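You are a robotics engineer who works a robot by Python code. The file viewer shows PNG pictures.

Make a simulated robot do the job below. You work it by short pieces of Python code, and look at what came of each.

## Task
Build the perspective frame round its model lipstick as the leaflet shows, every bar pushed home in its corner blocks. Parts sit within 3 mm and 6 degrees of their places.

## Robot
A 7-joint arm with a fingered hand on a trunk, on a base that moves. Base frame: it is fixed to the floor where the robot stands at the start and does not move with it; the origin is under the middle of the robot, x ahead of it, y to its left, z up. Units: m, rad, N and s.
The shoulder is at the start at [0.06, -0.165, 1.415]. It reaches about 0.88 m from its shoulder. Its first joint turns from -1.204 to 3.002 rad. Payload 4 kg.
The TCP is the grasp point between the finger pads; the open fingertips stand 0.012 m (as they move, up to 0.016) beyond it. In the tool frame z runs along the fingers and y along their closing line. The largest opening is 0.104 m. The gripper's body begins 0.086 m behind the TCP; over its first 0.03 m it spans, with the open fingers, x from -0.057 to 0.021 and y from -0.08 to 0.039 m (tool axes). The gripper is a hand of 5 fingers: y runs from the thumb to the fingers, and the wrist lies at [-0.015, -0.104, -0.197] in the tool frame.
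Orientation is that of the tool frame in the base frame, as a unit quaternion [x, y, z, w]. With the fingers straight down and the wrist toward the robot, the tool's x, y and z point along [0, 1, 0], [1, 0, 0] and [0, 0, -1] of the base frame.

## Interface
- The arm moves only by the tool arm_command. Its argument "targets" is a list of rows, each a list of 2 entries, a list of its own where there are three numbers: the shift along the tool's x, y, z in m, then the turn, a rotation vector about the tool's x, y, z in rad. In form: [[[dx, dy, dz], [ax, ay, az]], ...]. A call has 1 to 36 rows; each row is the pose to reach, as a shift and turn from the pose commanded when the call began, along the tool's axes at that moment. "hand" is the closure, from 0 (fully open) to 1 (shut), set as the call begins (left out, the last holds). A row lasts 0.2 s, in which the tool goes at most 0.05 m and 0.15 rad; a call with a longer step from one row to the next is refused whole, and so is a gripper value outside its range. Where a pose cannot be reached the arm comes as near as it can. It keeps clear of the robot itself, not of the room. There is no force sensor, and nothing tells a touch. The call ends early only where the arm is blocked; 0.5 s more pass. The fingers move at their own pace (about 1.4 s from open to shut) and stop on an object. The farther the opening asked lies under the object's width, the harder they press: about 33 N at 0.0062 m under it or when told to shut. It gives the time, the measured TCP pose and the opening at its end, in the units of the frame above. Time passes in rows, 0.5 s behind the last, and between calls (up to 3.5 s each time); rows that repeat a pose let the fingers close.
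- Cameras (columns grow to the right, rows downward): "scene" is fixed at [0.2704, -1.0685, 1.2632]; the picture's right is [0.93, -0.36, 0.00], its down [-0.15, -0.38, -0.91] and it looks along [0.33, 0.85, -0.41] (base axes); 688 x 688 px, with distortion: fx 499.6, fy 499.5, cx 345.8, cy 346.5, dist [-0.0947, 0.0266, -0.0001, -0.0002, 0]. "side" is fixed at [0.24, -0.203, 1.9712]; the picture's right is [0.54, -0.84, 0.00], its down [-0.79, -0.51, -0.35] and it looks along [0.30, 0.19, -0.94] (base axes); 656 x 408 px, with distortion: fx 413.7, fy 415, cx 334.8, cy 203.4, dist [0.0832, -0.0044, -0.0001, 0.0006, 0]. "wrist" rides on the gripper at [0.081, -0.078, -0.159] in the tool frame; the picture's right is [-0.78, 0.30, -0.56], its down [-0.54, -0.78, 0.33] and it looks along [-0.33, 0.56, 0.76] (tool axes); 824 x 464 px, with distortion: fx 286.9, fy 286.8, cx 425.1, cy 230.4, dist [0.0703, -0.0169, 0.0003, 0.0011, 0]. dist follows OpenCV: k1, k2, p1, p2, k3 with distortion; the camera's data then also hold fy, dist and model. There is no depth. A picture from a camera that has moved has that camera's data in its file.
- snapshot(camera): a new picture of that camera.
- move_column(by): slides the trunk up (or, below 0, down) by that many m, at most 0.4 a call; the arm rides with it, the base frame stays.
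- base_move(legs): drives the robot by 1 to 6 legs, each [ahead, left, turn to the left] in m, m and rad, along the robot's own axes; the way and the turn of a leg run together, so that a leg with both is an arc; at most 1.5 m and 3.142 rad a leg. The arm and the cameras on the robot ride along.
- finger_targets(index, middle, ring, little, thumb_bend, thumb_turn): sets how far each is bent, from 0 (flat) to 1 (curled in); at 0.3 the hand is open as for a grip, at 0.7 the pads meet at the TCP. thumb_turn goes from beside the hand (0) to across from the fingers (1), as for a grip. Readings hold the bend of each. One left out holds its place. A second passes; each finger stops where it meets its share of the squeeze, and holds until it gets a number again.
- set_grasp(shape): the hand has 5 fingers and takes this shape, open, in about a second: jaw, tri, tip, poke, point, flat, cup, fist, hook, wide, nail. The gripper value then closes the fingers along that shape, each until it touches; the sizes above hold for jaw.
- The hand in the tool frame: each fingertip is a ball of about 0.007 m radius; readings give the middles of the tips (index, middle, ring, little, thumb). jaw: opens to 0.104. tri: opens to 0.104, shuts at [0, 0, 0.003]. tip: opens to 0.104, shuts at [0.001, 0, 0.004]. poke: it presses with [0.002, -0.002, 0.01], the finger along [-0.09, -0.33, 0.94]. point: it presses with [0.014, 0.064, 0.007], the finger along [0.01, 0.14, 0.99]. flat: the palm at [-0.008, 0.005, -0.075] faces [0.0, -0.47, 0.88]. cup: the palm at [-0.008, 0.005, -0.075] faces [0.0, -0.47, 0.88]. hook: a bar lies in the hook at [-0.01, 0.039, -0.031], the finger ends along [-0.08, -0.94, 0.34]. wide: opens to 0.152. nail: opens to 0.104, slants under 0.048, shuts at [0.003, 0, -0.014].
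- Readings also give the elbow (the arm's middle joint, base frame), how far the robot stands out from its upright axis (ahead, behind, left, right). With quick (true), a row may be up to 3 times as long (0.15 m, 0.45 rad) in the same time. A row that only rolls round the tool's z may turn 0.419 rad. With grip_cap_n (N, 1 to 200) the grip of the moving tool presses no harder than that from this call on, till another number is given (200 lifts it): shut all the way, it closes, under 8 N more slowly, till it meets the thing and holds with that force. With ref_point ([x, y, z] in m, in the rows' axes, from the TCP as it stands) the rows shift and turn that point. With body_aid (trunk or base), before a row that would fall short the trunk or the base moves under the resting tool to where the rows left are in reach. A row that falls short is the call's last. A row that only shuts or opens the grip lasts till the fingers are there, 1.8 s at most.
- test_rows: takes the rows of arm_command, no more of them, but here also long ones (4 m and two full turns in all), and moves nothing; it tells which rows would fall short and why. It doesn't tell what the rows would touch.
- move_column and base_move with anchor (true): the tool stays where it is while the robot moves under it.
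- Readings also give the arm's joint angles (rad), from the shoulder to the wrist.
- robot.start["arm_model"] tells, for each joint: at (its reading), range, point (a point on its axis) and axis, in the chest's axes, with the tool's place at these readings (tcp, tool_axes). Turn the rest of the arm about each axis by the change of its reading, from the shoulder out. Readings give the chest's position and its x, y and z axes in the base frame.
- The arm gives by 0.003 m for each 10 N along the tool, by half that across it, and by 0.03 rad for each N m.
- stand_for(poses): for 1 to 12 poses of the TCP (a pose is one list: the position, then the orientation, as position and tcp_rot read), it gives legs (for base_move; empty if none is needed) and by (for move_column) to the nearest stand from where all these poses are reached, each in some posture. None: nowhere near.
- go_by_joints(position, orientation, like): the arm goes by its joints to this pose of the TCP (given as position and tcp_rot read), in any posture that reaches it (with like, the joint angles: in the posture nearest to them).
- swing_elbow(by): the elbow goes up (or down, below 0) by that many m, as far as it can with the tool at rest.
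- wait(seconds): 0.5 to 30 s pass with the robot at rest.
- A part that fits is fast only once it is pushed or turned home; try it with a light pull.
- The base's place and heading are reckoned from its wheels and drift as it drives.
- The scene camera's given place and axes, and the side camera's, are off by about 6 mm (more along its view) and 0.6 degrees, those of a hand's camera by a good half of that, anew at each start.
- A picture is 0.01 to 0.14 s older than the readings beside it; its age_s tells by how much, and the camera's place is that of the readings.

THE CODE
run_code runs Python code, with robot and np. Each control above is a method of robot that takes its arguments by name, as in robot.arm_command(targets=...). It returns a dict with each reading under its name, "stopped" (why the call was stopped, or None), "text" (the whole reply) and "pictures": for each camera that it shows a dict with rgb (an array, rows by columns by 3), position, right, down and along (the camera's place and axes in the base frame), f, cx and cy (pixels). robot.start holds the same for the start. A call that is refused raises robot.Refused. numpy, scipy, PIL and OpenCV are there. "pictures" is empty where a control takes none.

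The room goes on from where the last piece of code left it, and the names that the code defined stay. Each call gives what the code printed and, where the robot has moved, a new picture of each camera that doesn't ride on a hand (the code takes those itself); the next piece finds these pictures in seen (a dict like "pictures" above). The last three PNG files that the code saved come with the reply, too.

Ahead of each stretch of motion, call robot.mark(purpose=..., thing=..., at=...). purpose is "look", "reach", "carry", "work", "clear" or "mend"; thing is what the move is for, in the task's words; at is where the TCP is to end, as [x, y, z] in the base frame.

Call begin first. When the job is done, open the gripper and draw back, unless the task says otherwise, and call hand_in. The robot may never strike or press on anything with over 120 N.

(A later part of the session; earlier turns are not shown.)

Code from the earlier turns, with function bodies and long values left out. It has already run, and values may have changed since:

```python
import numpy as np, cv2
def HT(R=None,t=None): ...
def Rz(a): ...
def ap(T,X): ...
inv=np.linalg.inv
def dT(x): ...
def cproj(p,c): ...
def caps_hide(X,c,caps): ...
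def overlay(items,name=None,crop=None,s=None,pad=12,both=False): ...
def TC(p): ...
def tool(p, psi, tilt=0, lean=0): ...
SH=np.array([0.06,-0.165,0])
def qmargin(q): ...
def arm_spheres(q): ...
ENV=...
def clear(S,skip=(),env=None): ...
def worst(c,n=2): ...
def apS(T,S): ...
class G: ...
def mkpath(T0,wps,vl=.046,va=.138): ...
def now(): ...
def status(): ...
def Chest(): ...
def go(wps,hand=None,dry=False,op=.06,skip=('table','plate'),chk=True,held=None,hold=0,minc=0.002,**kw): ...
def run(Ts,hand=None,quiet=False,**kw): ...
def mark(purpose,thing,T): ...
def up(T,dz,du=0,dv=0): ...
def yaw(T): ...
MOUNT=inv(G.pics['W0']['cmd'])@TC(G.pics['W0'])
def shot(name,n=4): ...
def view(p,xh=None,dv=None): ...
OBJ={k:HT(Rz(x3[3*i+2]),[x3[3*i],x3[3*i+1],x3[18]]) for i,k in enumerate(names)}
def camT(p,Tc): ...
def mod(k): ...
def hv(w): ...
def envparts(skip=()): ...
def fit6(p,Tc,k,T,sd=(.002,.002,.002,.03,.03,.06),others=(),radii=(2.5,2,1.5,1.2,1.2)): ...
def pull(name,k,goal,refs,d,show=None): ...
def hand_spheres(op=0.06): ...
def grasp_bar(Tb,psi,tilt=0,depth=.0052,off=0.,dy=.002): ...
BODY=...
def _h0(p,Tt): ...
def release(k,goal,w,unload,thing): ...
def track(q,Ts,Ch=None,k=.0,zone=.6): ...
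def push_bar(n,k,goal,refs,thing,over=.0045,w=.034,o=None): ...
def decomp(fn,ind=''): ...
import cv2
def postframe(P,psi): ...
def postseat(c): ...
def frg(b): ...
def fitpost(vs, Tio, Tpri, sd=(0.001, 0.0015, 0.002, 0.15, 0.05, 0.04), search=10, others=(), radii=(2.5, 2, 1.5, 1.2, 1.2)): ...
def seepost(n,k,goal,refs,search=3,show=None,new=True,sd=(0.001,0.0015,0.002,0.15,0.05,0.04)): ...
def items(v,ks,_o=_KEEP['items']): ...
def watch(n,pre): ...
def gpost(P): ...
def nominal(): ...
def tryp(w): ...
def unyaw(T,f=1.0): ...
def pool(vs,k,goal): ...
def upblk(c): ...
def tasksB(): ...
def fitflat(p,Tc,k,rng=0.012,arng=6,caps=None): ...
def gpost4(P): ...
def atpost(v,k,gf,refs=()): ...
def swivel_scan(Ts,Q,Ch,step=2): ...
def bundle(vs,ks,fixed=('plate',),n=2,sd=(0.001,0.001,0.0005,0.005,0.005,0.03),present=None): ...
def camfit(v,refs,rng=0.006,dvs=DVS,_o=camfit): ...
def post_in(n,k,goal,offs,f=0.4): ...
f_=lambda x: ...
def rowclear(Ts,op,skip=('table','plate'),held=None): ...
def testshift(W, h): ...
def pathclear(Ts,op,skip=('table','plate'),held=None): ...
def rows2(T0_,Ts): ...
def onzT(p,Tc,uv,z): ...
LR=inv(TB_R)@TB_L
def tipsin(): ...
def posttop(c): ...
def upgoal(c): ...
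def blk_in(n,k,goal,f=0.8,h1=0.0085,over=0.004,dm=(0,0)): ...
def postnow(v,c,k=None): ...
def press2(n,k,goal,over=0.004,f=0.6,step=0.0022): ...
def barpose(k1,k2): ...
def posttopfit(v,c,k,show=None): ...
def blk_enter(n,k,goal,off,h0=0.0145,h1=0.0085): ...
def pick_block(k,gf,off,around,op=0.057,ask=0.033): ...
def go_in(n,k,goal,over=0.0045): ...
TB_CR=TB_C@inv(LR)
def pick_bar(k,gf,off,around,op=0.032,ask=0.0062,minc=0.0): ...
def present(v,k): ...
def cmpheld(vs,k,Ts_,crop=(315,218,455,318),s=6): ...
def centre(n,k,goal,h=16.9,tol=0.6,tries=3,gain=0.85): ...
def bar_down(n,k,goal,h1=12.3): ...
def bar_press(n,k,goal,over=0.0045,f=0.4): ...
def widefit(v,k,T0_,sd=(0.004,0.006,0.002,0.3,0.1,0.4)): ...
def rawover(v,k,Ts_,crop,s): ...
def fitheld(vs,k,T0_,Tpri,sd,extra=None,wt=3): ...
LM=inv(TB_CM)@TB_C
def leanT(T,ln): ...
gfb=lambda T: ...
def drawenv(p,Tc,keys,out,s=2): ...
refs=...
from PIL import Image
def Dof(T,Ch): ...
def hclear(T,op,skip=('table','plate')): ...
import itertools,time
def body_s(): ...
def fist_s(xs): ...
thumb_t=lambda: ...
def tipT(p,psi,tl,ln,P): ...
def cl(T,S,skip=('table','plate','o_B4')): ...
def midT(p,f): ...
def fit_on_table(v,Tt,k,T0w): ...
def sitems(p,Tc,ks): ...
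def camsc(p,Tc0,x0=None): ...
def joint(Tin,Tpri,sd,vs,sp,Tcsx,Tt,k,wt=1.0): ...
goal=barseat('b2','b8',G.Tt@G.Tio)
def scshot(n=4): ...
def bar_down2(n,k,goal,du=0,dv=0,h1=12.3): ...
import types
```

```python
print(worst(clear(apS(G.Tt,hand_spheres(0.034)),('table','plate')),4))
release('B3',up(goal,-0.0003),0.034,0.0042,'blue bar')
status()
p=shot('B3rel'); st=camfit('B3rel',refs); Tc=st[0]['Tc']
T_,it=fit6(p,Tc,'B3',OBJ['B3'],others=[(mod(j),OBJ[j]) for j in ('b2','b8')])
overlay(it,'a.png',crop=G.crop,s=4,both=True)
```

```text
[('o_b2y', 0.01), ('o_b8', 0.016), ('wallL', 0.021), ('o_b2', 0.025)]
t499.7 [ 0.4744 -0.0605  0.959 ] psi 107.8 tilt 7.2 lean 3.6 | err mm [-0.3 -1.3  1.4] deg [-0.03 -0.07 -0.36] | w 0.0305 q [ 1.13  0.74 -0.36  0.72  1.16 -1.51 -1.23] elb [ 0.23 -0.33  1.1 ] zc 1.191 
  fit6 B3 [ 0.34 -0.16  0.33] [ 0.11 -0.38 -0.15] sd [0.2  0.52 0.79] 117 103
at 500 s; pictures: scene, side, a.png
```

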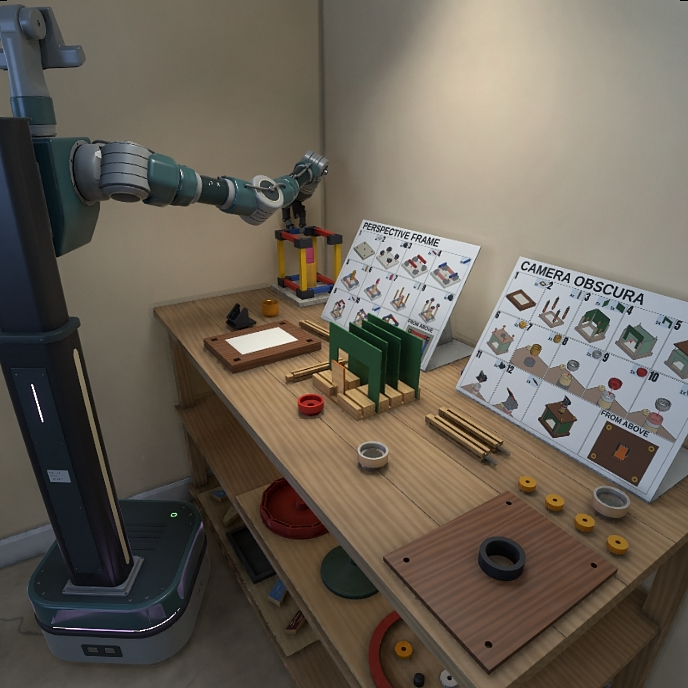

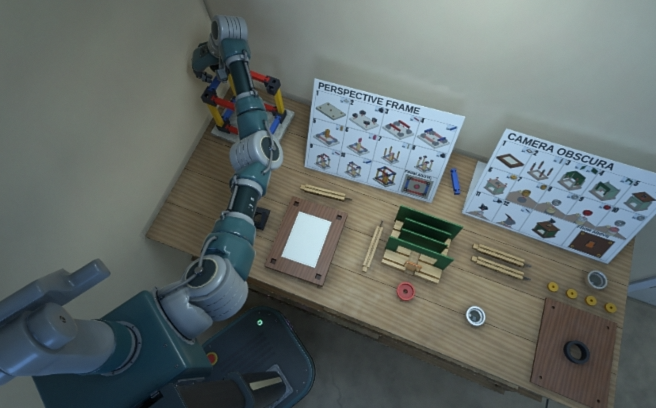

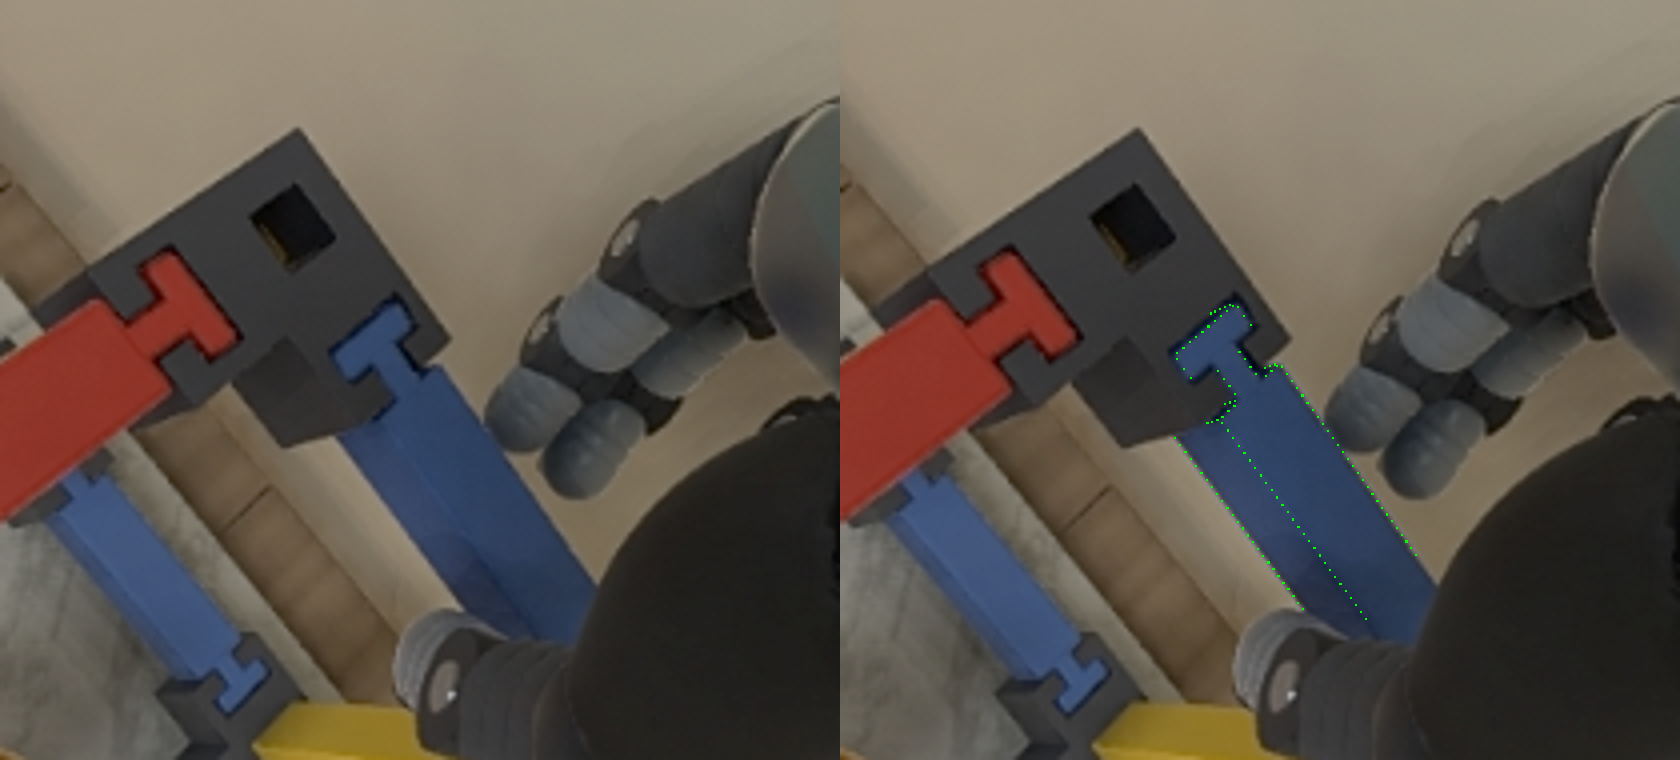

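```python
envparts(skip=('tip','case'))
print([k for k in ENV if k.startswith('o_B')])
for v in ('B3h','B3g','B3rel','r3h','R3g'):
    p=G.pics[v]; print(v,p['w'],p['shape'],np.round(p['tips']*1000,1).tolist())
print(np.round(hand_spheres(0.002)[24:]*1000,0).tolist())
print(decomp(arm_spheres)); print(decomp(hv)); print(decomp(mkpath)); print(decomp(run)); print(decomp(drawenv))
```

```text
['o_B1', 'o_B2', 'o_B3', 'o_B4']
B3h 0.0344 tri [[7.9, 24.9, 3.7], [-9.3, 25.0, 4.0], [-25.6, -7.3, -54.8], [-36.7, -8.0, -61.7], [0.1, -25.6, 1.3]]
B3g 0.0256 tri [[9.1, 19.9, 4.7], [-9.1, 19.9, 3.4], [-25.0, -7.2, -56.2], [-36.7, -8.1, -61.5], [0.4, -21.5, 3.2]]
B3rel 0.0305 tri [[4.1, 23.1, 4.1], [-10.4, 20.7, 3.0], [-24.0, -7.9, -58.8], [-36.1, -8.9, -64.9], [2.4, -23.6, 3.7]]
r3h 0.0328 tri [[8.5, 24.6, 3.2], [-9.0, 24.0, 4.5], [-24.0, -6.9, -56.9], [-35.5, -9.3, -62.0], [-0.1, -26.3, 3.3]]
R3g 0.0328 tri [[8.5, 24.6, 3.2], [-9.0, 24.0, 4.5], [-24.0, -6.9, -56.9], [-35.5, -9.3, -62.0], [-0.1, -26.3, 3.3]]
[[8.0, 30.0, -68.0, 9.0], [8.0, 31.0, -55.0, 9.0], [8.0, 32.0, -43.0, 9.0], [8.0, 34.0, -30.0, 9.0], [8.0, 34.0, -30.0, 8.0], [8.0, 28.0, -19.0, 8.0], [8.0, 23.0, -8.0, 8.0], [8.0, 23.0, -8.0, 7.0], [8.0, 15.0, -2.0, 7.0], [8.0, 8.0, 4.0, 7.0], [-8.0, 30.0, -68.0, 9.0], [-8.0, 31.0, -55.0, 9.0], [-8.0, 32.0, -43.0, 9.0], [-8.0, 34.0, -30.0, 9.0], [-8.0, 34.0, -30.0, 8.0], [-8.0, 28.0, -19.0, 8.0], [-8.0, 23.0, -8.0, 8.0], [-8.0, 23.0, -8.0, 7.0], [-8.0, 15.0, -2.0, 7.0], [-8.0, 8.0, 4.0, 7.0], [-26.0, 30.0, -68.0, 9.0], [-26.0, 26.0, -55.0, 9.0], [-26.0, 22.0, -41.0, 9.0], [-26.0, 18.0, -28.0, 9.0], [-26.0, 18.0, -28.0, 8.0], [-26.0, 7.0, -33.0, 8.0], [-26.0, -4.0, -38.0, 8.0], [-40.0, 30.0, -68.0, 9.0], [-40.0, 26.0, -55.0, 9.0], [-40.0, 22.0, -41.0, 9.0], [-40.0, 18.0, -28.0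, 9.0], [-40.0, 18.0, -28.0, 8.0], [-40.0, 7.0, -33.0, 8.0], [-40.0, -4.0, -38.0, 8.0], [-3.0, -42.0, -85.0, 15.0], [-2.0, -34.0, -68.0, 15.0], [0.0, -27.0, -50.0, 15.0], [0.0, -27.0, -50.0, 10.0], [0.0, -23.0, -39.0, 10.0], [0.0, -20.0, -28.0, 10.0], [0.0, -17.0, -18.0, 10.0], [0.0, -17.0, -18.0, 8.0], [0.0, -14.0, -7.0, 8.0], [0.0, -10.0, 3.0, 8.0]]
def arm_spheres (q) : _=fk(q); T=_0; ps=_1; ax=_2; S=((((seg(ps[1],ps[3],0.05,7)+seg((ps[3]-(ax[3]*0.03)),(ps[3]+(ax[3]*0.03)),0.052,2))+seg(ps[3],ps[4],0.047,3))+seg(ps[4],ps[5],0.038,7))+seg((ps[5]-(ax[5]*0.03)),(ps[5]+(ax[5]*0.03)),0.038,2)); return np.array(S)
None
def hv (w) : return float(np.clip((1-(w/0.104)),0,1))
None
def mkpath (T0, wps, vl=0.046, va=0.138) : L24:; for in wps (end L42); w=it; append w[0]; ->L24; L42:; wps; w=w; Ts=([T0]+[]); L100:; for in Ts (end L126); T=it; append T[(:3,3)]; ->L100; L126:; Ts; T=T; Pn=np.array([]); L188:; for in Ts (end L218); T=it; append T[(:3,:3)]; ->L188; L218:; Ts; T=T; Rs=Rot.from_matrix([]); IMPORT_NAME; IMPORT_FROM; Slerp=('Slerp',); 0; sl=Slerp(np.arange(len(Ts)),Rs); L=(np.linalg.norm(np.diff(Pn,axis=0),axis=1)+1e-09); lin=<<lambda>>; s=np.linspace(0,len(wps),((200*len(wps))+1)); X=lin(s); Q=sl(s).as_quat(); L630:; for in range(1,len(wps)) (end L1332); i=it; r=wps[(i-1)][1]; if (r<=0) FALSE->L674; ->L630; L674:; b=min((r/L[i]),0.5); a=min((r/L[(i-1)]),0.5); m=((s>=(i-a))&(s<=(i+b))); t=np.where((s[m]<i),((0.5*((s[m]-i)+a))/a),(0.5+((0.5*(s[m]-i))/b)))[(:,None)]; X[m]=(((((1-t)**2)*lin((i-a)))+(((2*t)*(1-t))*Pn[i]))+((t*t)*lin((i+b)))); vb_=(Rs[i].inv()*sl((i+b))).as_rotvec(); va_=(Rs[i].inv()*sl((i-a))).as_rotvec(); Q[m]=(Rs[i]*Rot.from_rotvec(((((1-t)**2)*va_)+((t*t)*vb_)))).as_quat(); ->L630; L1332:; range(1,len(wps)); R=Rot.from_quat(Q); ds=(np.maximum((np.linalg.norm(np.diff(X,axis=0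),axis=1)/vl),((R[:-1].inv()*R[1:]).magnitude()/va))+1e-09); L1674:; for in ((s[1:]+s[:-1])/2) (end L1762); x=it; append wps[min(int(x),(len(wps)-1))][2]; ->L1674; L1762:; ((s[1:]+s[:-1])/2); x=x; v=np.array([],float); v=np.r_[(0.12,np.minimum(v[1:],v[:-1]),0.08)]; v[0]=min(v[0],v[1]); v[-1]=min(v[-1],v[-2]); acc=0.4; L2016:; for in range(1,len(v)) (end L2148); i=it; v[i]=min(v[i],np.sqrt(((v[(i-1)]**2)+((2*acc)*ds[(i-1)])))); ->L2016; L2148:; range(1,len(v)); L2202:; for in range((len(v)-2),-1,-1) (end L2334); i=it; v[i]=min(v[i],np.sqrt(((v[(i+1)]**2)+(((2*acc)*0.8)*ds[i])))); ->L2202; L2334:; range((len(v)-2),-1,-1); t=np.r_[(0,np.cumsum((ds/((v[1:]+v[:-1])/2))))]; n=max(1,int(np.ceil(t[-1]))); k=np.interp(np.linspace(0,t[-1],(n+1))[1:],t,np.arange(len(t))); s2=Slerp(np.arange(len(t)),R); L2786:; for in k (end L3024); x=it; L2876:; for in range(3) (end L3002); i=it; append np.interp(x,np.arange(len(t)),X[(:,i)]); ->L2876; L3002:; range(3); i=i; append HT(s2(x).as_matrix(),[]); ->L2786; L3024:; k; i=i; x=x; return []; !SWAP; !SWAP; w=?; !SWAP; !SWAP; T=?; !SWAP; !SWAP; T=?; !SWAP; !SWAP; x=?; !SWAP; !SWAP; i=?; !SWAP; !SWAP; i=?; x=?
   def <lambda> ('s',) : L66:; for in range(3) (end L192); i=it; append np.interp(s,np.arange(len(Ts)),Pn[(:,i)]); ->L66; L192:; range(3); i=i; return np.stack([],-1); !SWAP; !SWAP; i=?
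None
def run (Ts, hand=None, quiet=False, **kw) : if Ts FALSE->L368; L16:; Ts=Ts[36:]; part=Ts[:36]; a=dict(*(),**{'targets':rows(now(),part)}|kw); if hand NONE->L130; a['hand']=float(hand); L130:; r=robot.arm_command(*(),**{}|a); G.cmd=(G.TB@part[-1]); note(r); if r['stopped'] FALSE->L350; print('STOPPED',r['text']); status(); RAISE_VARARGS; L350:; if Ts FALSE->L368; ->L16; L368:; if quiet TRUE->L402; status(); L402:; return r
None
def drawenv (p, Tc, keys, out, s=2) : im=cv2.resize(p['rgb'],None,fx=s,fy=s,interpolation=cv2.INTER_CUBIC).copy(); L112:; for in keys (end L870); k_=it; _=ENV[k_]; T=_0; h=_1; L164:; for in range(3) (end L860); ax=it; L204:; for in range(3) (end L232); i=it; if (i!=ax) TRUE->L224; ->L204; L224:; append i; ->L204; L232:; range(3); o=[]; i=i; L244:; for in (-1, 1) (end L850); s1=it; L256:; for in (-1, 1) (end L840); s2=it; X=np.zeros((60, 3)); X[(:,ax)]=(np.linspace(-1,1,60)*h[ax]); X[(:,o[0])]=(s1*h[o[0]]); X[(:,o[1])]=(s2*h[o[1]]); Xc=ap((inv(Tc)@T),X); m=((Xc[(:,2)]>0.02)&(np.hypot(Xc[(:,0)],Xc[(:,1)])<(1.75*Xc[(:,2)]))); if m.any() TRUE->L672; ->L256; L672:; L700:; for in cproj(p,Xc[m]) (end L830); _=it; x=_0; y=_1; cv2.circle(im,(int(((x+0.5)*s)),int(((y+0.5)*s))),1,(255, 0, 255),-1); ->L700; L830:; cproj(p,Xc[m]); ->L256; L840:; (-1, 1); ->L244; L850:; (-1, 1); ->L164; L860:; range(3); ->L112; L870:; keys; Image.fromarray(im).save(out); return None; !SWAP; !SWAP; i=?
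None
at 500 s; pictures: none, as the robot has not moved
```

```python
TBc=G.TB.copy()
ChR=inv(TB_CR)@G.TB@Chest()
print(np.round(ChR[:3,3],3),yaw(ChR),np.round(ap(ChR,SH),3))
PI=np.array([0.009,0.0075,0.004])
S2=hand_spheres(0.002)
B4T=OBJ['B4']
p0=ap(B4T,np.array([-0.0418+0.020,0,0.007])); print(p0)
res=[]
for psi,tl,ln in itertools.product(range(-40,61,10),range(8,33,3),range(-25,26,5)):
    T=tipT(p0,psi,tl,ln,PI)
    c,k=cl(T,S2)
    if c<0.006: continue
    res.append((c,round(float(c),4),k,psi,tl,ln,round(float(Dof(T,ChR)),3),round(float(Dof(T,up(ChR,-0.07))),3),round(float(Dof(T,up(ChR,-0.07,0,-0.1))),3)))
res.sort(reverse=True)
for r in res[:10]: print(r[1:])
print('D<=0.635')
for r in [r for r in res if r[6]<=0.635][:12]: print(r[1:])
print('D2<=0.635')
for r in [r for r in res if r[7]<=0.635][:8]: print(r[1:])
```

```text
[-0.262 -0.381  1.191] 58.311316288925795 [-0.09  -0.417  1.19 ]
[ 0.4845 -0.8381  0.7824]
(0.0188, 'leaf2', 30, 14, 25, 0.699, 0.685, 0.631)
(0.0177, 'leaf2', 20, 17, 20, 0.681, 0.666, 0.612)
(0.0176, 'leaf1', 30, 17, 20, 0.683, 0.668, 0.613)
(0.0176, 'leaf1', 20, 17, 25, 0.691, 0.676, 0.624)
(0.0169, 'leaf1', 40, 14, 25, 0.7, 0.686, 0.632)
(0.0166, 'leaf2', 10, 20, 15, 0.662, 0.646, 0.593)
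(0.0162, 'leaf1', 20, 20, 15, 0.664, 0.648, 0.593)
(0.0157, 'leaf2', 30, 20, 10, 0.665, 0.648, 0.59)
(0.0157, 'leaf2', 20, 14, 25, 0.7, 0.685, 0.632)
(0.0153, 'leaf1', 30, 17, 25, 0.689, 0.674, 0.622)
D<=0.635
(0.0114, 'leaf2', 10, 23, 0, 0.632, 0.612, 0.555)
(0.011, 'leaf2', 0, 23, 5, 0.635, 0.616, 0.563)
(0.0108, 'leaf1', 10, 26, 0, 0.626, 0.606, 0.549)
(0.0099, 'leaf1', 10, 26, 5, 0.632, 0.612, 0.558)
(0.0092, 'leaf2', -10, 23, 5, 0.635, 0.616, 0.566)
(0.0087, 'leaf2', 10, 23, -5, 0.629, 0.607, 0.548)
(0.0086, 'leaf2', 0, 23, 0, 0.626, 0.606, 0.552)
(0.0085, 'leaf1', 0, 26, 0, 0.621, 0.601, 0.548)
(0.0084, 'leaf2', 0, 26, -5, 0.615, 0.593, 0.538)
(0.008, 'leaf1', -10, 26, -10, 0.605, 0.581, 0.529)
(0.0078, 'leaf2', -10, 23, 0, 0.624, 0.604, 0.553)
(0.0075, 'leaf2', 0, 20, 0, 0.631, 0.612, 0.556)
D2<=0.635
(0.0148, 'leaf2', 10, 20, 10, 0.653, 0.635, 0.581)
(0.0142, 'leaf2', 10, 23, 5, 0.638, 0.619, 0.564)
(0.0142, 'leaf1', 20, 23, 5, 0.645, 0.626, 0.568)
(0.014, 'leaf2', 20, 23, 0, 0.643, 0.623, 0.563)
(0.0135, 'leaf1', 20, 23, 10, 0.65, 0.632, 0.576)
(0.0125, 'leaf1', 10, 23, 10, 0.646, 0.628, 0.574)
(0.0124, 'leaf1', 0, 23, 10, 0.645, 0.627, 0.576)
(0.0121, 'leaf2', 20, 20, 5, 0.653, 0.635, 0.576)
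at 500 s; pictures: none, as the robot has not moved
```

```python
print(decomp(grasp_bar)); print(decomp(leanT))
S26=hand_spheres(0.026)
res=[]
for u,v,yw in itertools.product(np.arange(0.378,0.421,0.007),np.arange(-0.845,-0.79,0.01),(0,12,25,40)):
    b=None
    for tl,ln in itertools.product((-4,0,4,8,11),(-5,0,4,8)):
        T=tool([u,v,0.7733],yw-90,tl,ln)
        c,k=cl(T,S26)
        if b is None or c>b[0]: b=(round(float(c),4),k,tl,ln,round(float(Dof(T,ChR)),3))
    res.append((b[0],round(u,3),round(v,3),yw)+b[1:])
for yw in (0,12,25,40):
    for r in sorted([r for r in res if r[3]==yw],reverse=True)[:5]: print(r)
```

```text
def grasp_bar (Tb, psi, tilt=0, depth=0.0052, off=0.0, dy=0.002) : a=yaw(Tb); ps=min(<<genexpr>>((1, -1)),key=<<lambda>>); return (tool(ap(Tb,[off,0,-depth]),ps,tilt)@HT(None,[0,dy,-0.0037]))
   def <genexpr> ('.0',) : L12:; for in .0 (end L74); s=it; L24:; for in (-1, 0, 1) (end L66); n=it; yield ((a+(90*s))+(360*n)); ((a+(90*s))+(360*n)); ->L24; L66:; (-1, 0, 1); ->L12; L74:; .0; return None; CALL_INTRINSIC_1
   def <lambda> ('x',) : return abs((x-psi))
None
def leanT (T, ln) : c=HT(None,(0, -0.002, 0.0037)); return (((T@c)@HT(Rx(ln)))@inv(c))
None
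(0.0144, np.float64(0.399), np.float64(-0.825), 0, 'green3', -4, 0, 0.594)
(0.0113, np.float64(0.406), np.float64(-0.825), 0, 'leaf1', -4, 0, 0.599)
(0.0107, np.float64(0.392), np.float64(-0.825), 0, 'rack', 0, 4, 0.603)
(0.0107, np.float64(0.392), np.float64(-0.835), 0, 'leaf2', 0, 0, 0.604)
(0.0084, np.float64(0.399), np.float64(-0.835), 0, 'leaf2', -4, -5, 0.595)
(0.0133, np.float64(0.392), np.float64(-0.825), 12, 'leaf2', 0, 4, 0.592)
(0.0127, np.float64(0.385), np.float64(-0.825), 12, 'rack', 4, 0, 0.588)
(0.012, np.float64(0.385), np.float64(-0.835), 12, 'leaf2', 4, 0, 0.593)
(0.0117, np.float64(0.406), np.float64(-0.825), 12, 'leaf2', 0, -5, 0.588)
(0.0116, np.float64(0.399), np.float64(-0.825), 12, 'leaf2', 0, 0, 0.59)
(0.0172, np.float64(0.378), np.float64(-0.815), 25, 'rack', 11, 8, 0.596)
(0.0158, np.float64(0.378), np.float64(-0.805), 25, 'leaf1base', 11, 8, 0.591)
(0.0155, np.float64(0.378), np.float64(-0.825), 25, 'leaf2', 11, 8, 0.601)
(0.0153, np.float64(0.378), np.float64(-0.795), 25, 'leaf1base', 11, 8, 0.585)
(0.0151, np.float64(0.385), np.float64(-0.825), 25, 'green3', 11, 0, 0.587)
(0.0176, np.float64(0.385), np.float64(-0.815), 40, 'green3', 11, 8, 0.588)
(0.0156, np.float64(0.392), np.float64(-0.815), 40, 'leaf1base', 11, 8, 0.594)
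(0.0148, np.float64(0.42), np.float64(-0.825), 40, 'leaf2', 11, -5, 0.587)
(0.0148, np.float64(0.385), np.float64(-0.805), 40, 'leaf1base', 11, 8, 0.583)
(0.0146, np.float64(0.413), np.float64(-0.825), 40, 'leaf2', 11, -5, 0.582)
at 500 s; pictures: none, as the robot has not moved
```

```python
p1=np.array([0.365,-0.829,0.7824])
for s in (0,0.25,0.5,0.75,1):
    p=p0+(p1-p0)*s
    out=[]
    for psi in (15,0,-20,-40):
        b=None
        for tl,ln in itertools.product(range(8,33,3),range(-10,26,3)):
            T=tipT(p,psi,tl,ln,PI); D=Dof(T,ChR)
            if D>0.64: continue
            c,k=cl(T,S2)
            if b is None or c>b[0]: b=(round(float(c),3),k,psi,tl,ln,round(float(D),3))
        out.append(b)
    print(s,out)
```

```text
0 [(0.014, 'leaf2', 15, 23, 2, 0.638), (0.011, 'leaf2', 0, 23, 5, 0.635), (0.006, 'leaf2', -20, 23, -1, 0.624), (-0.002, 'leaf2', -40, 14, -10, 0.613)]
0.25 [(0.008, 'leaf2', 15, 23, 17, 0.635), (0.007, 'leaf2', 0, 26, 11, 0.618), (0.005, 'leaf1', -20, 29, -10, 0.581), (0.008, 'leaf2', -40, 23, -10, 0.594)]
0.5 [(0.007, 'leaf2', 15, 23, 11, 0.602), (0.007, 'leaf1', 0, 29, 5, 0.578), (0.015, 'leaf2', -20, 26, -1, 0.575), (0.02, 'leaf2', -40, 23, -7, 0.577)]
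0.75 [(0.016, 'leaf2', 15, 20, 14, 0.591), (0.021, 'leaf2', 0, 23, 14, 0.583), (0.026, 'leaf1', -20, 26, 11, 0.582), (0.026, 'green3', -40, 29, 2, 0.58)]
1 [(0.009, 'rack', 15, 8, 23, 0.62), (0.007, 'rack', 0, 29, 23, 0.572), (0.006, 'rack', -20, 32, 23, 0.594), (0.007, 'rack', -40, 32, 20, 0.616)]
at 500 s; pictures: none, as the robot has not moved
```

```python
def sdfs(P,keys):
    out=[]
    for k in keys:
        T,h=ENV[k]; q=np.abs((P[...,:3]-T[:3,3])@T[:3,:3])-np.array(h)
        d=np.linalg.norm(np.maximum(q,0),axis=-1)+np.minimum(q.max(-1),0)-P[...,3]
        out.append(d.min(-1))
    return np.array(out)
pw=G.pics['B3rel']
def seen_pts(T,X):
    Tc=T@MOUNT@dT(G.xh); Xc=ap(inv(Tc),X); uv=cproj(pw,Xc)
    ok=(Xc[:,2]>0.02)&(uv[:,0]>10)&(uv[:,0]<814)&(uv[:,1]>10)&(uv[:,1]<454)&(np.hypot(Xc[:,0],Xc[:,1])<1.7*Xc[:,2])
    ok&=~BODY[np.clip(uv[:,1].round().astype(int),0,463),np.clip(uv[:,0].round().astype(int),0,823)]
    ok&=~caps_hide(X,Tc[:3,3],_h0(pw,T))
    c=Tc[:3,3]
    for i,x in enumerate(X):
        P=np.c_[c+(x-c)*np.linspace(0,0.94,120)[:,None],np.zeros(120)]
        if sdfs(P,['leaf1','leaf2','green3','green2']).min()<0: ok[i]=False
    return ok,uv
L1,L2=ENV['leaf1'],ENV['leaf2']
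KP=np.array([ap(B4T,np.array([-0.04,0,0])),ap(B4T,np.array([0.04,0,0]))]+[ap(L1[0],np.array([L1[1][0]+0.004,t,0.004])) for t in (-0.148,-0.07,0.0)]+[ap(L2[0],np.array([-L2[1][0]-0.004,t,0.004])) for t in (-0.148,-0.07,0.0)]+[[0.32,-0.80,0.897],[0.34,-0.83,0.79]])
print(np.round(KP,3))
res=[]
S34=hand_spheres(0.004)
for u,v,z,psi,tl,ln in itertools.product((0.37,0.39,0.41),(-0.84,-0.81,-0.78),(0.87,0.90,0.93),(20,35,50),(10,20),(0,10)):
    T=tool([u,v,z],psi,tl,ln); c,k=cl(T,S34); D=Dof(T,ChR)
    if c<0.02 or D>0.63: continue
    ok,uv=seen_pts(T,KP)
    res.append((int(ok[:8].sum()),int(ok.sum()),round(float(c),3),k,u,v,z,psi,tl,ln,round(float(D),3),ok.astype(int).tolist()))
res.sort(reverse=True)
for r in res[:15]: print(r)
```

```text
[[ 0.468 -0.846  0.775]
 [ 0.54  -0.812  0.775]
 [ 0.413 -0.783  0.766]
 [ 0.452 -0.78   0.833]
 [ 0.486 -0.778  0.894]
 [ 0.407 -0.874  0.765]
 [ 0.446 -0.874  0.833]
 [ 0.481 -0.874  0.893]
 [ 0.32  -0.8    0.897]
 [ 0.34  -0.83   0.79 ]]
(8, 10, 0.065, 'leaf2', 0.41, -0.84, 0.93, 20, 10, 0, 0.595, [1, 1, 1, 1, 1, 1, 1, 1, 1, 1])
(8, 10, 0.06, 'leaf2', 0.41, -0.84, 0.93, 20, 10, 10, 0.606, [1, 1, 1, 1, 1, 1, 1, 1, 1, 1])
(8, 10, 0.051, 'leaf2', 0.41, -0.84, 0.9, 20, 20, 10, 0.577, [1, 1, 1, 1, 1, 1, 1, 1, 1, 1])
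(8, 9, 0.06, 'green3', 0.39, -0.84, 0.93, 20, 10, 0, 0.582, [1, 1, 1, 1, 1, 1, 1, 1, 1, 0])
(8, 9, 0.047, 'green3', 0.39, -0.84, 0.9, 20, 10, 0, 0.586, [1, 1, 1, 1, 1, 1, 1, 1, 1, 0])
(8, 9, 0.046, 'green3', 0.39, -0.84, 0.9, 20, 20, 0, 0.556, [1, 1, 1, 1, 1, 1, 1, 1, 1, 0])
(8, 9, 0.046, 'green3', 0.37, -0.84, 0.93, 35, 20, 10, 0.558, [1, 1, 1, 1, 1, 1, 1, 1, 1, 0])
(8, 9, 0.045, 'green3', 0.37, -0.81, 0.93, 20, 20, 10, 0.524, [1, 1, 1, 1, 1, 1, 1, 1, 1, 0])
(7, 9, 0.07, 'leaf2', 0.41, -0.84, 0.93, 20, 20, 0, 0.565, [1, 1, 1, 1, 1, 1, 1, 0, 1, 1])
(7, 9, 0.065, 'leaf2', 0.41, -0.84, 0.93, 35, 20, 10, 0.586, [1, 1, 1, 1, 1, 1, 1, 0, 1, 1])
(7, 9, 0.065, 'leaf2', 0.41, -0.84, 0.93, 20, 20, 10, 0.574, [1, 1, 1, 1, 1, 1, 1, 0, 1, 1])
(7, 9, 0.062, 'green3', 0.39, -0.84, 0.93, 35, 10, 10, 0.607, [1, 1, 1, 1, 1, 1, 1, 0, 1, 1])
(7, 9, 0.061, 'green3', 0.39, -0.81, 0.93, 20, 20, 10, 0.539, [1, 1, 1, 1, 1, 1, 1, 0, 1, 1])
(7, 9, 0.061, 'green3', 0.39, -0.81, 0.93, 20, 10, 10, 0.57, [1, 1, 1, 1, 1, 1, 1, 0, 1, 1])
(7, 9, 0.061, 'green3', 0.39, -0.84, 0.93, 20, 20, 10, 0.559, [1, 1, 1, 1, 1, 1, 1, 0, 1, 1])
at 500 s; pictures: none, as the robot has not moved
```

```python
N=now(); iLR=inv(LR); iLM=inv(LM)
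Tlook=tool([0.41,-0.84,0.90],20,20,10)
Tpress=tipT(p0,15,23,2,PI); Tmid=tipT(p0+(p1-p0)*0.5,0,26,5,PI); Tend4=tipT(p1,0,26,23,PI)
Tgr=tool([0.385,-0.82,0.7733],-65,10,5)
def armc(q,Ch):
    c=clear(apS(Ch,arm_spheres(q))); k=min(c,key=c.get); return round(float(c[k]),3),k
out=[]
for m1,m2,m3 in itertools.product(([0.43,-0.27,1.01],),([0.35,-0.45,0.92],[0.36,-0.48,0.96],[0.38,-0.50,1.0],[0.34,-0.45,0.89]),([0.39,-0.68,0.96],[0.41,-0.70,1.0])):
    wps=[(up(N,0.045,0,-0.003),0.02,0.6),(tool(m1,100,9,4),0.06,1.0),(iLM@tool(m2,78,12,5),0.08,1.0),(iLR@tool(m3,45,17,8),0.08,1.0),(iLR@Tlook,0,0.8)]
    Ts=mkpath(N,wps); Q=track(G.q,Ts)
    c=min(min(clear(apS((LR@T if T[1,3]<-0.5 else T),hand_spheres(0.03)),('table','plate')).values()) for T in Ts[3:])
    ca=min(armc(q,ChR)[0] for q in Q)
    T2=mkpath(Tlook,[(Tpress,0,1),(Tmid,0,1),(Tend4,0,1),(up(Tgr,0.04),0,1),(Tgr,0,1)]); Q2=track(Q[-1],T2,ChR)
    cb=min(armc(q,ChR) for q in Q2)
    print(m2,m3,len(Ts),'hand %.3f arm %.3f'%(c,ca),'q2max %.2f'%Q[:,1].max(),'marg %.2f'%min(qmargin(q) for q in np.r_[Q,Q2]),np.round(Q[-1],1),'later',cb,np.round(Q2[-1],1))
```

```text
[0.35, -0.45, 0.92] [0.39, -0.68, 0.96] 22 hand 0.035 arm 0.079 q2max 1.21 marg 0.34 [-0.7  0.8  1.7  1.1  0.7 -1.3 -0.9] later (0.03, 'green0') [-0.2  0.7  1.5  1.  -0.2 -1.4  0.6]
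[0.35, -0.45, 0.92] [0.41, -0.7, 1.0] 23 hand 0.035 arm 0.079 q2max 1.20 marg 0.31 [-0.7  0.8  1.7  1.1  0.7 -1.3 -0.8] later (0.03, 'green0') [-0.2  0.7  1.5  1.  -0.2 -1.4  0.6]
[0.36, -0.48, 0.96] [0.39, -0.68, 0.96] 22 hand 0.036 arm 0.079 q2max 1.20 marg 0.27 [-0.7  0.8  1.7  1.1  0.7 -1.3 -0.9] later (0.03, 'green0') [-0.2  0.7  1.5  1.  -0.2 -1.4  0.6]
[0.36, -0.48, 0.96] [0.41, -0.7, 1.0] 22 hand 0.036 arm 0.079 q2max 1.21 marg 0.26 [-0.7  0.8  1.7  1.1  0.7 -1.3 -0.9] later (0.03, 'green0') [-0.2  0.7  1.5  1.  -0.2 -1.4  0.6]
[0.38, -0.5, 1.0] [0.39, -0.68, 0.96] 22 hand 0.036 arm 0.079 q2max 1.21 marg 0.23 [-0.7  0.8  1.7  1.1  0.7 -1.4 -0.9] later (0.031, 'green0') [-0.2  0.7  1.5  1.  -0.2 -1.4  0.6]
[0.38, -0.5, 1.0] [0.41, -0.7, 1.0] 22 hand 0.036 arm 0.079 q2max 1.20 marg 0.22 [-0.7  0.8  1.7  1.1  0.7 -1.4 -0.9] later (0.031, 'green0') [-0.2  0.7  1.5  1.  -0.2 -1.4  0.6]
[0.34, -0.45, 0.89] [0.39, -0.68, 0.96] 23 hand 0.033 arm 0.079 q2max 1.20 marg 0.38 [-0.7  0.8  1.7  1.1  0.7 -1.3 -0.8] later (0.03, 'green0') [-0.2  0.7  1.5  1.  -0.2 -1.4  0.6]
[0.34, -0.45, 0.89] [0.41, -0.7, 1.0] 23 hand 0.035 arm 0.079 q2max 1.20 marg 0.34 [-0.7  0.8  1.7  1.1  0.7 -1.3 -0.8] later (0.03, 'green0') [-0.2  0.7  1.5  1.  -0.2 -1.4  0.6]
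at 500 s; pictures: none, as the robot has not moved
```

```python
mark('clear','blue bar',up(N,0.04))
run([up(N,0.006),up(N,0.018),up(N,0.036,0,-0.002)],quiet=True)
shot('B3up')
mark('reach','last blue bar',iLR@Tpress)
wps=[(tool([0.45,-0.16,1.012],104,8,4),0.04,1.0),(tool([0.42,-0.28,1.01],98,9,4),0.05,1.0),(iLM@tool([0.355,-0.47,0.94],76,12,5),0.08,1.0),(iLR@tool([0.39,-0.68,0.955],45,17,8),0.08,1.0),(iLR@Tlook,0,0.8)]
go(wps,hand=hv(0.001),op=0.03,skip=('table','plate'),hold=1,minc=0.01)
G.TB=TB_CR.copy()
p=shot('B4h'); status()
Tt,Tc=view(p)
drawenv(p,Tc,['leaf1','leaf2','leaf1base','green3','green2','rack','o_B4'],'a.png')
print(np.round(p['tips']*1000,1).tolist(),p['w'])
```

```text
rows 22 hand [('o_B3', 0.024), ('o_b2y', 0.028), ('wallL', 0.035)] arm [('wallB', 0.073)] marg 0.30 D 0.43..0.622 q2max 1.20 q6max -1.35 qend [-0.7  0.8  1.7  1.1  0.7 -1.4 -0.9]
t506.4 [ 0.4112 -0.8391  0.8987] psi 16.0 tilt 20.0 lean 9.4 | err mm [-2.2 -0.3 -1.3] deg [ 0.3   0.09 -0.05] | w 0.0000 q [-0.63  0.78  1.71  1.16  0.68 -1.37 -0.86] elb [ 0.06 -0.66  1.01] zc 1.190 
t506.4 [ 0.4078 -0.8404  0.8987] psi 16.6 tilt 20.0 lean 9.4 | err mm [-2.2 -0.4 -1.3] deg [ 0.3   0.09 -0.05] | w 0.0000 q [-0.63  0.78  1.71  1.16  0.68 -1.37 -0.86] elb [ 0.05 -0.66  1.01] zc 1.190 
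[[7.8, -0.1, 3.3], [-9.9, 0.5, 1.6], [-25.3, -4.3, -64.9], [-36.9, -4.4, -70.1], [0.2, 1.6, 0.7]] 0.0
at 506 s; pictures: scene, side, a.png
```

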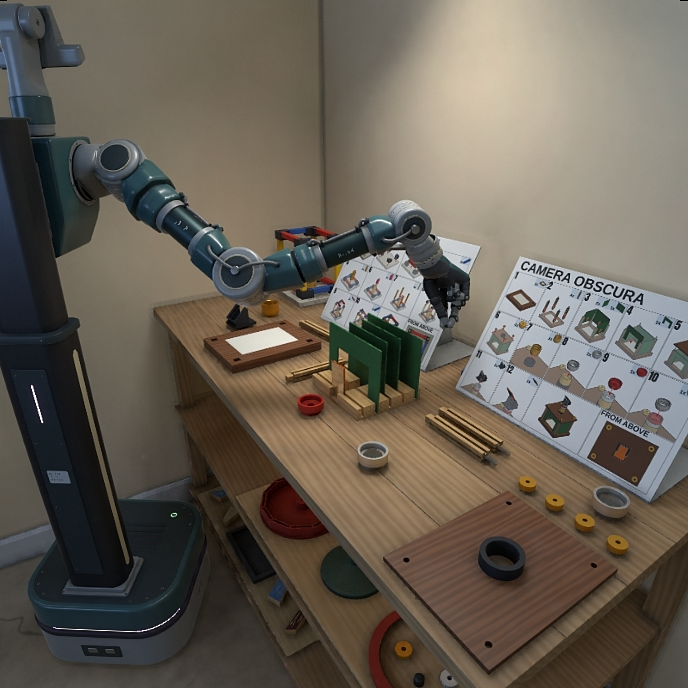

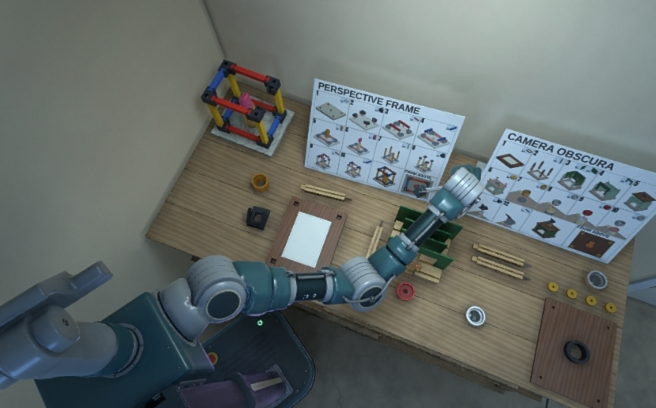

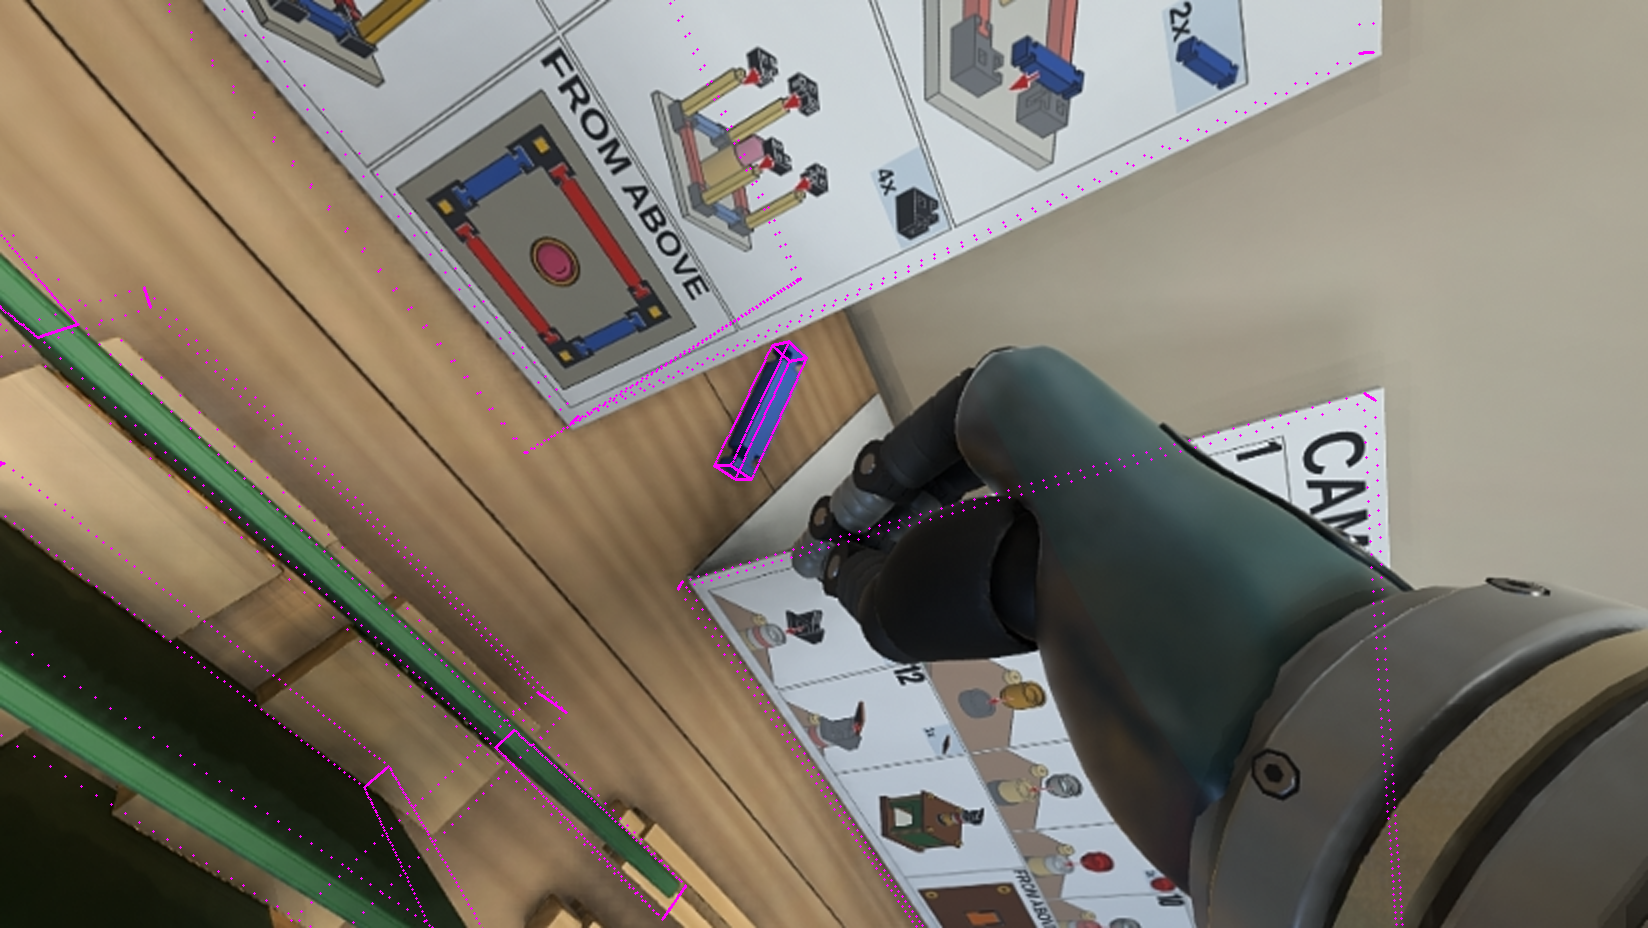

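```python
print(decomp(onzT))
Tb4,it=fit6(p,Tc,'B4',OBJ['B4'],sd=(0.004,0.004,0.0002,0.001,0.001,0.1),radii=(3,2.5,2,1.5,1.2,1.2))
Tb4b,it2=fit6(p,Tc,'B4',Tb4,sd=(0.004,0.004,0.004,0.001,0.001,0.1))
print(Tb4[:3,3],yaw(Tb4))
overlay(it,'a.png',s=6,pad=25,both=True)
im=Image.fromarray(p['rgb'])
def cr(x,y,r=14,s=14): 
    a=np.array(im.crop((x-r,y-r,x+r,y+r)).resize((2*r*s,2*r*s),Image.BICUBIC)); a[r*s+s//2,::4]=(255,0,0); a[::4,r*s+s//2]=(255,0,0); return a
Image.fromarray(np.hstack([cr(286,215),cr(690,27),cr(345,289),cr(691,194)])).save('b.png')
print(np.round(Tc[:3,3],4))
```

```text
def onzT (p, Tc, uv, z) : return onz(camT(p,Tc),np.array(uv,float),z)
None
  fit6 B4 [ 1.38 -0.38  0.06] [ 0.   -0.01  0.07] sd [0.12 0.13 0.19] 287 268
  fit6 B4 [-0.44  0.24  0.65] [-0.   -0.   -0.04] sd [0.27 0.36 0.57] 286 267
[ 0.5056 -0.8293  0.7754] 25.061004712338875
[ 0.3161 -0.7326  1.0325]
at 506 s; pictures: a.png, b.png
```

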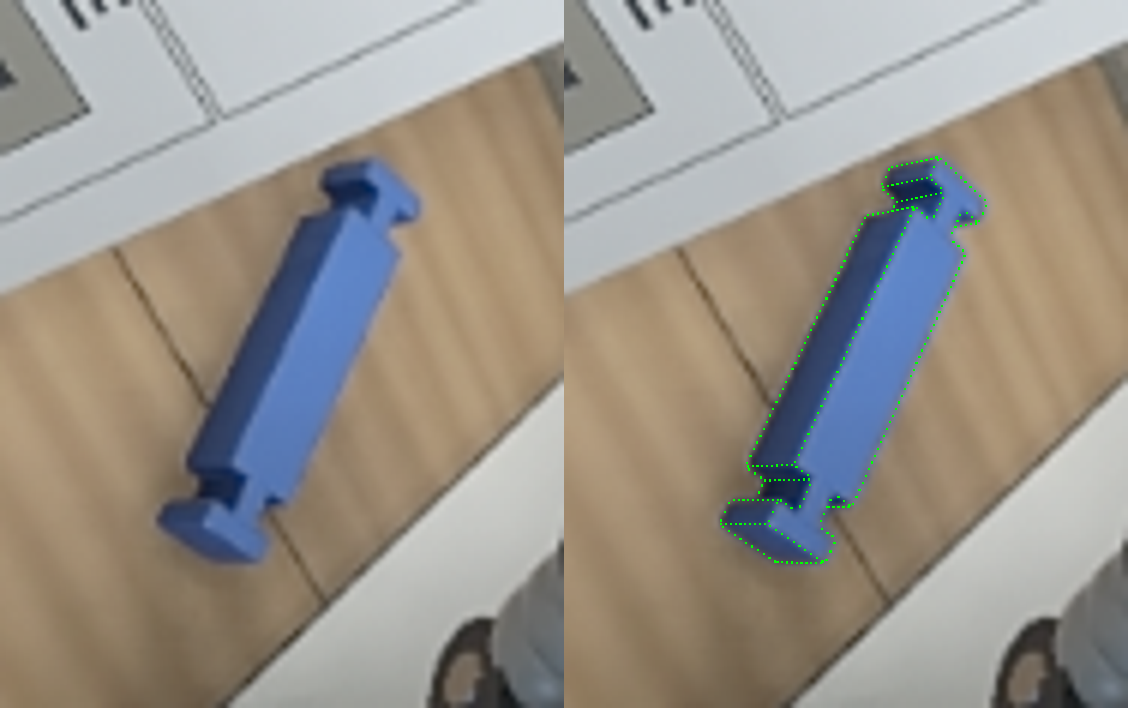

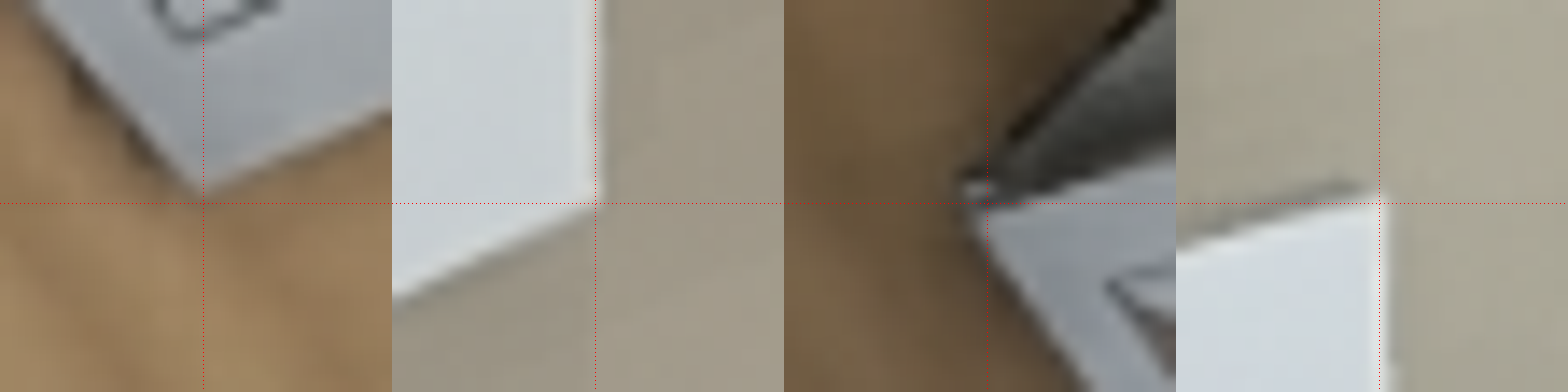

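```python
pc=camT(p,Tc)
def rayw(uv): 
    a=onzT(p,Tc,uv,0.5) ; d=a-Tc[:3,3]
    # direction from two planes
    return d/np.linalg.norm(d)
def rayw(uv):
    xn=cv2.undistortPoints(np.array([[uv]],float),np.array([[p['f'],0,p['cx']],[0,p['fy'],p['cy']],[0,0,1]]),np.array(p['dist'])).ravel()
    d=Tc[:3,:3]@np.r_[xn,1]; return d/np.linalg.norm(d)
o=Tc[:3,3]
def hit(uv,ax,val):
    d=rayw(uv); return o+d*(val-o[ax])/d[ax]
for nm,b,t in (('leaf1',(286,214.6),(690.5,27)),('leaf2',(343.3,289.5),(691.5,193.5))):
    for zb in (0.762,0.764):
        B=hit(b,2,zb)
        d=rayw(t); 
        # top corner at 0.2998 from the bottom
        bb=d@(o-B); s=-bb+np.sqrt(bb**2-((o-B)@(o-B)-0.2998**2)); Tq=o+s*d
        print(nm,np.round(B,4),np.round(Tq,4),'slope',np.degrees(np.arctan2(Tq[2]-B[2],np.hypot(*(Tq-B)[:2]))).round(1),'dir',np.degrees(np.arctan2(*(Tq-B)[1::-1])).round(1))
print('leaf1 bottom edge',np.round(hit((103,0),2,0.762),4))
print('leaf2 bottom edge',np.round(hit((461,463),2,0.762),4),'base back',np.round(hit((439,198),2,0.762),4))
print('rack back top',np.round(hit((59,169),2,0.79),4),np.round(hit((270,363),2,0.79),4))
print('panel top',np.round(hit((0,126),2,0.892),4),np.round(hit((341,443),2,0.892),4),np.round(hit((335,448),2,0.892),4))
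print('wall foot',np.round(hit((425,157),2,0.7598),4))
```

```text
leaf1 [ 0.4113 -0.7825  0.762 ] [ 0.5538 -0.7689  1.0254] slope 61.5 dir 5.5
leaf1 [ 0.4106 -0.7821  0.764 ] [ 0.557  -0.7694  1.0254] slope 60.7 dir 5.0
leaf2 [ 0.4139 -0.8782  0.762 ] [ 0.5564 -0.8723  1.0257] slope 61.6 dir 2.4
leaf2 [ 0.4132 -0.8771  0.764 ] [ 0.5595 -0.8742  1.0256] slope 60.8 dir 1.2
leaf1 bottom edge [ 0.3998 -0.6196  0.762 ]
leaf2 bottom edge [ 0.4118 -1.2366  0.762 ] base back [ 0.6047 -0.8797  0.762 ]
rack back top [ 0.3235 -0.6991  0.79  ] [ 0.3262 -0.8648  0.79  ]
panel top [ 0.3182 -0.6992  0.892 ] [ 0.3199 -0.8739  0.892 ] [ 0.3168 -0.8724  0.892 ]
wall foot [ 0.614  -0.8191  0.7598]
at 506 s; pictures: none, as the robot has not moved
```

```python
def leafbox(B,Tq,along,w=0.42,th=0.002):
    y=(Tq-B); L=np.linalg.norm(y); y/=L
    x=along-(along@y)*y; x/=np.linalg.norm(x)
    z=np.cross(x,y); 
    if z[2]<0: zz=-z
    else: zz=z
    c=(B+Tq)/2+x*w/2-zz*th
    return (HT(np.c_[x,y,z],c),np.array([w/2,L/2,th]))
ENV0={k:ENV[k] for k in ('leaf1','leaf2','rack','leaf1base')}
B1_=np.array([0.411,-0.7823,0.763]); B2_=np.array([0.4134,-0.8773,0.763])
ENV['leaf1']=leafbox(B1_,np.array([0.557,-0.7695,1.025]),np.array([-0.0115,0.163,0]))
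ENV['leaf2']=leafbox(B2_,np.array([0.559,-0.8745,1.025]),np.array([-0.002,-0.358,0]))
ENV['rack']=(HT(None,[0.249,-0.781,0.7749]),np.array([0.079,0.087,0.0151]))
ENV['leaf1base']=(HT(Rz(4),[0.492,-0.566,0.761]),np.array([0.096,0.2105,0.002]))
ENV['leaf2base']=(HT(None,[0.509,-1.088,0.761]),np.array([0.096,0.2105,0.002]))
ENV['green3']=(HT(None,[0.3175,-0.782,0.8264]),np.array([0.004,0.0925,0.0666]))
OBJ['B4']=Tb4.copy(); envparts(skip=('tip','case'))
drawenv(p,Tc,['leaf1','leaf2','leaf1base','leaf2base','green3','rack'],'a.png',s=1.5)
sc=scshot()
Tcs3=inv(G.TB)@TC(sc)
im=Image.fromarray((255*(sc['rgb']/255)**0.7).astype('uint8')).crop((380,190,500,380)).resize((720,1140),Image.BICUBIC); im.save('b.png')
```

```text
at 506 s; pictures: a.png, b.png
```

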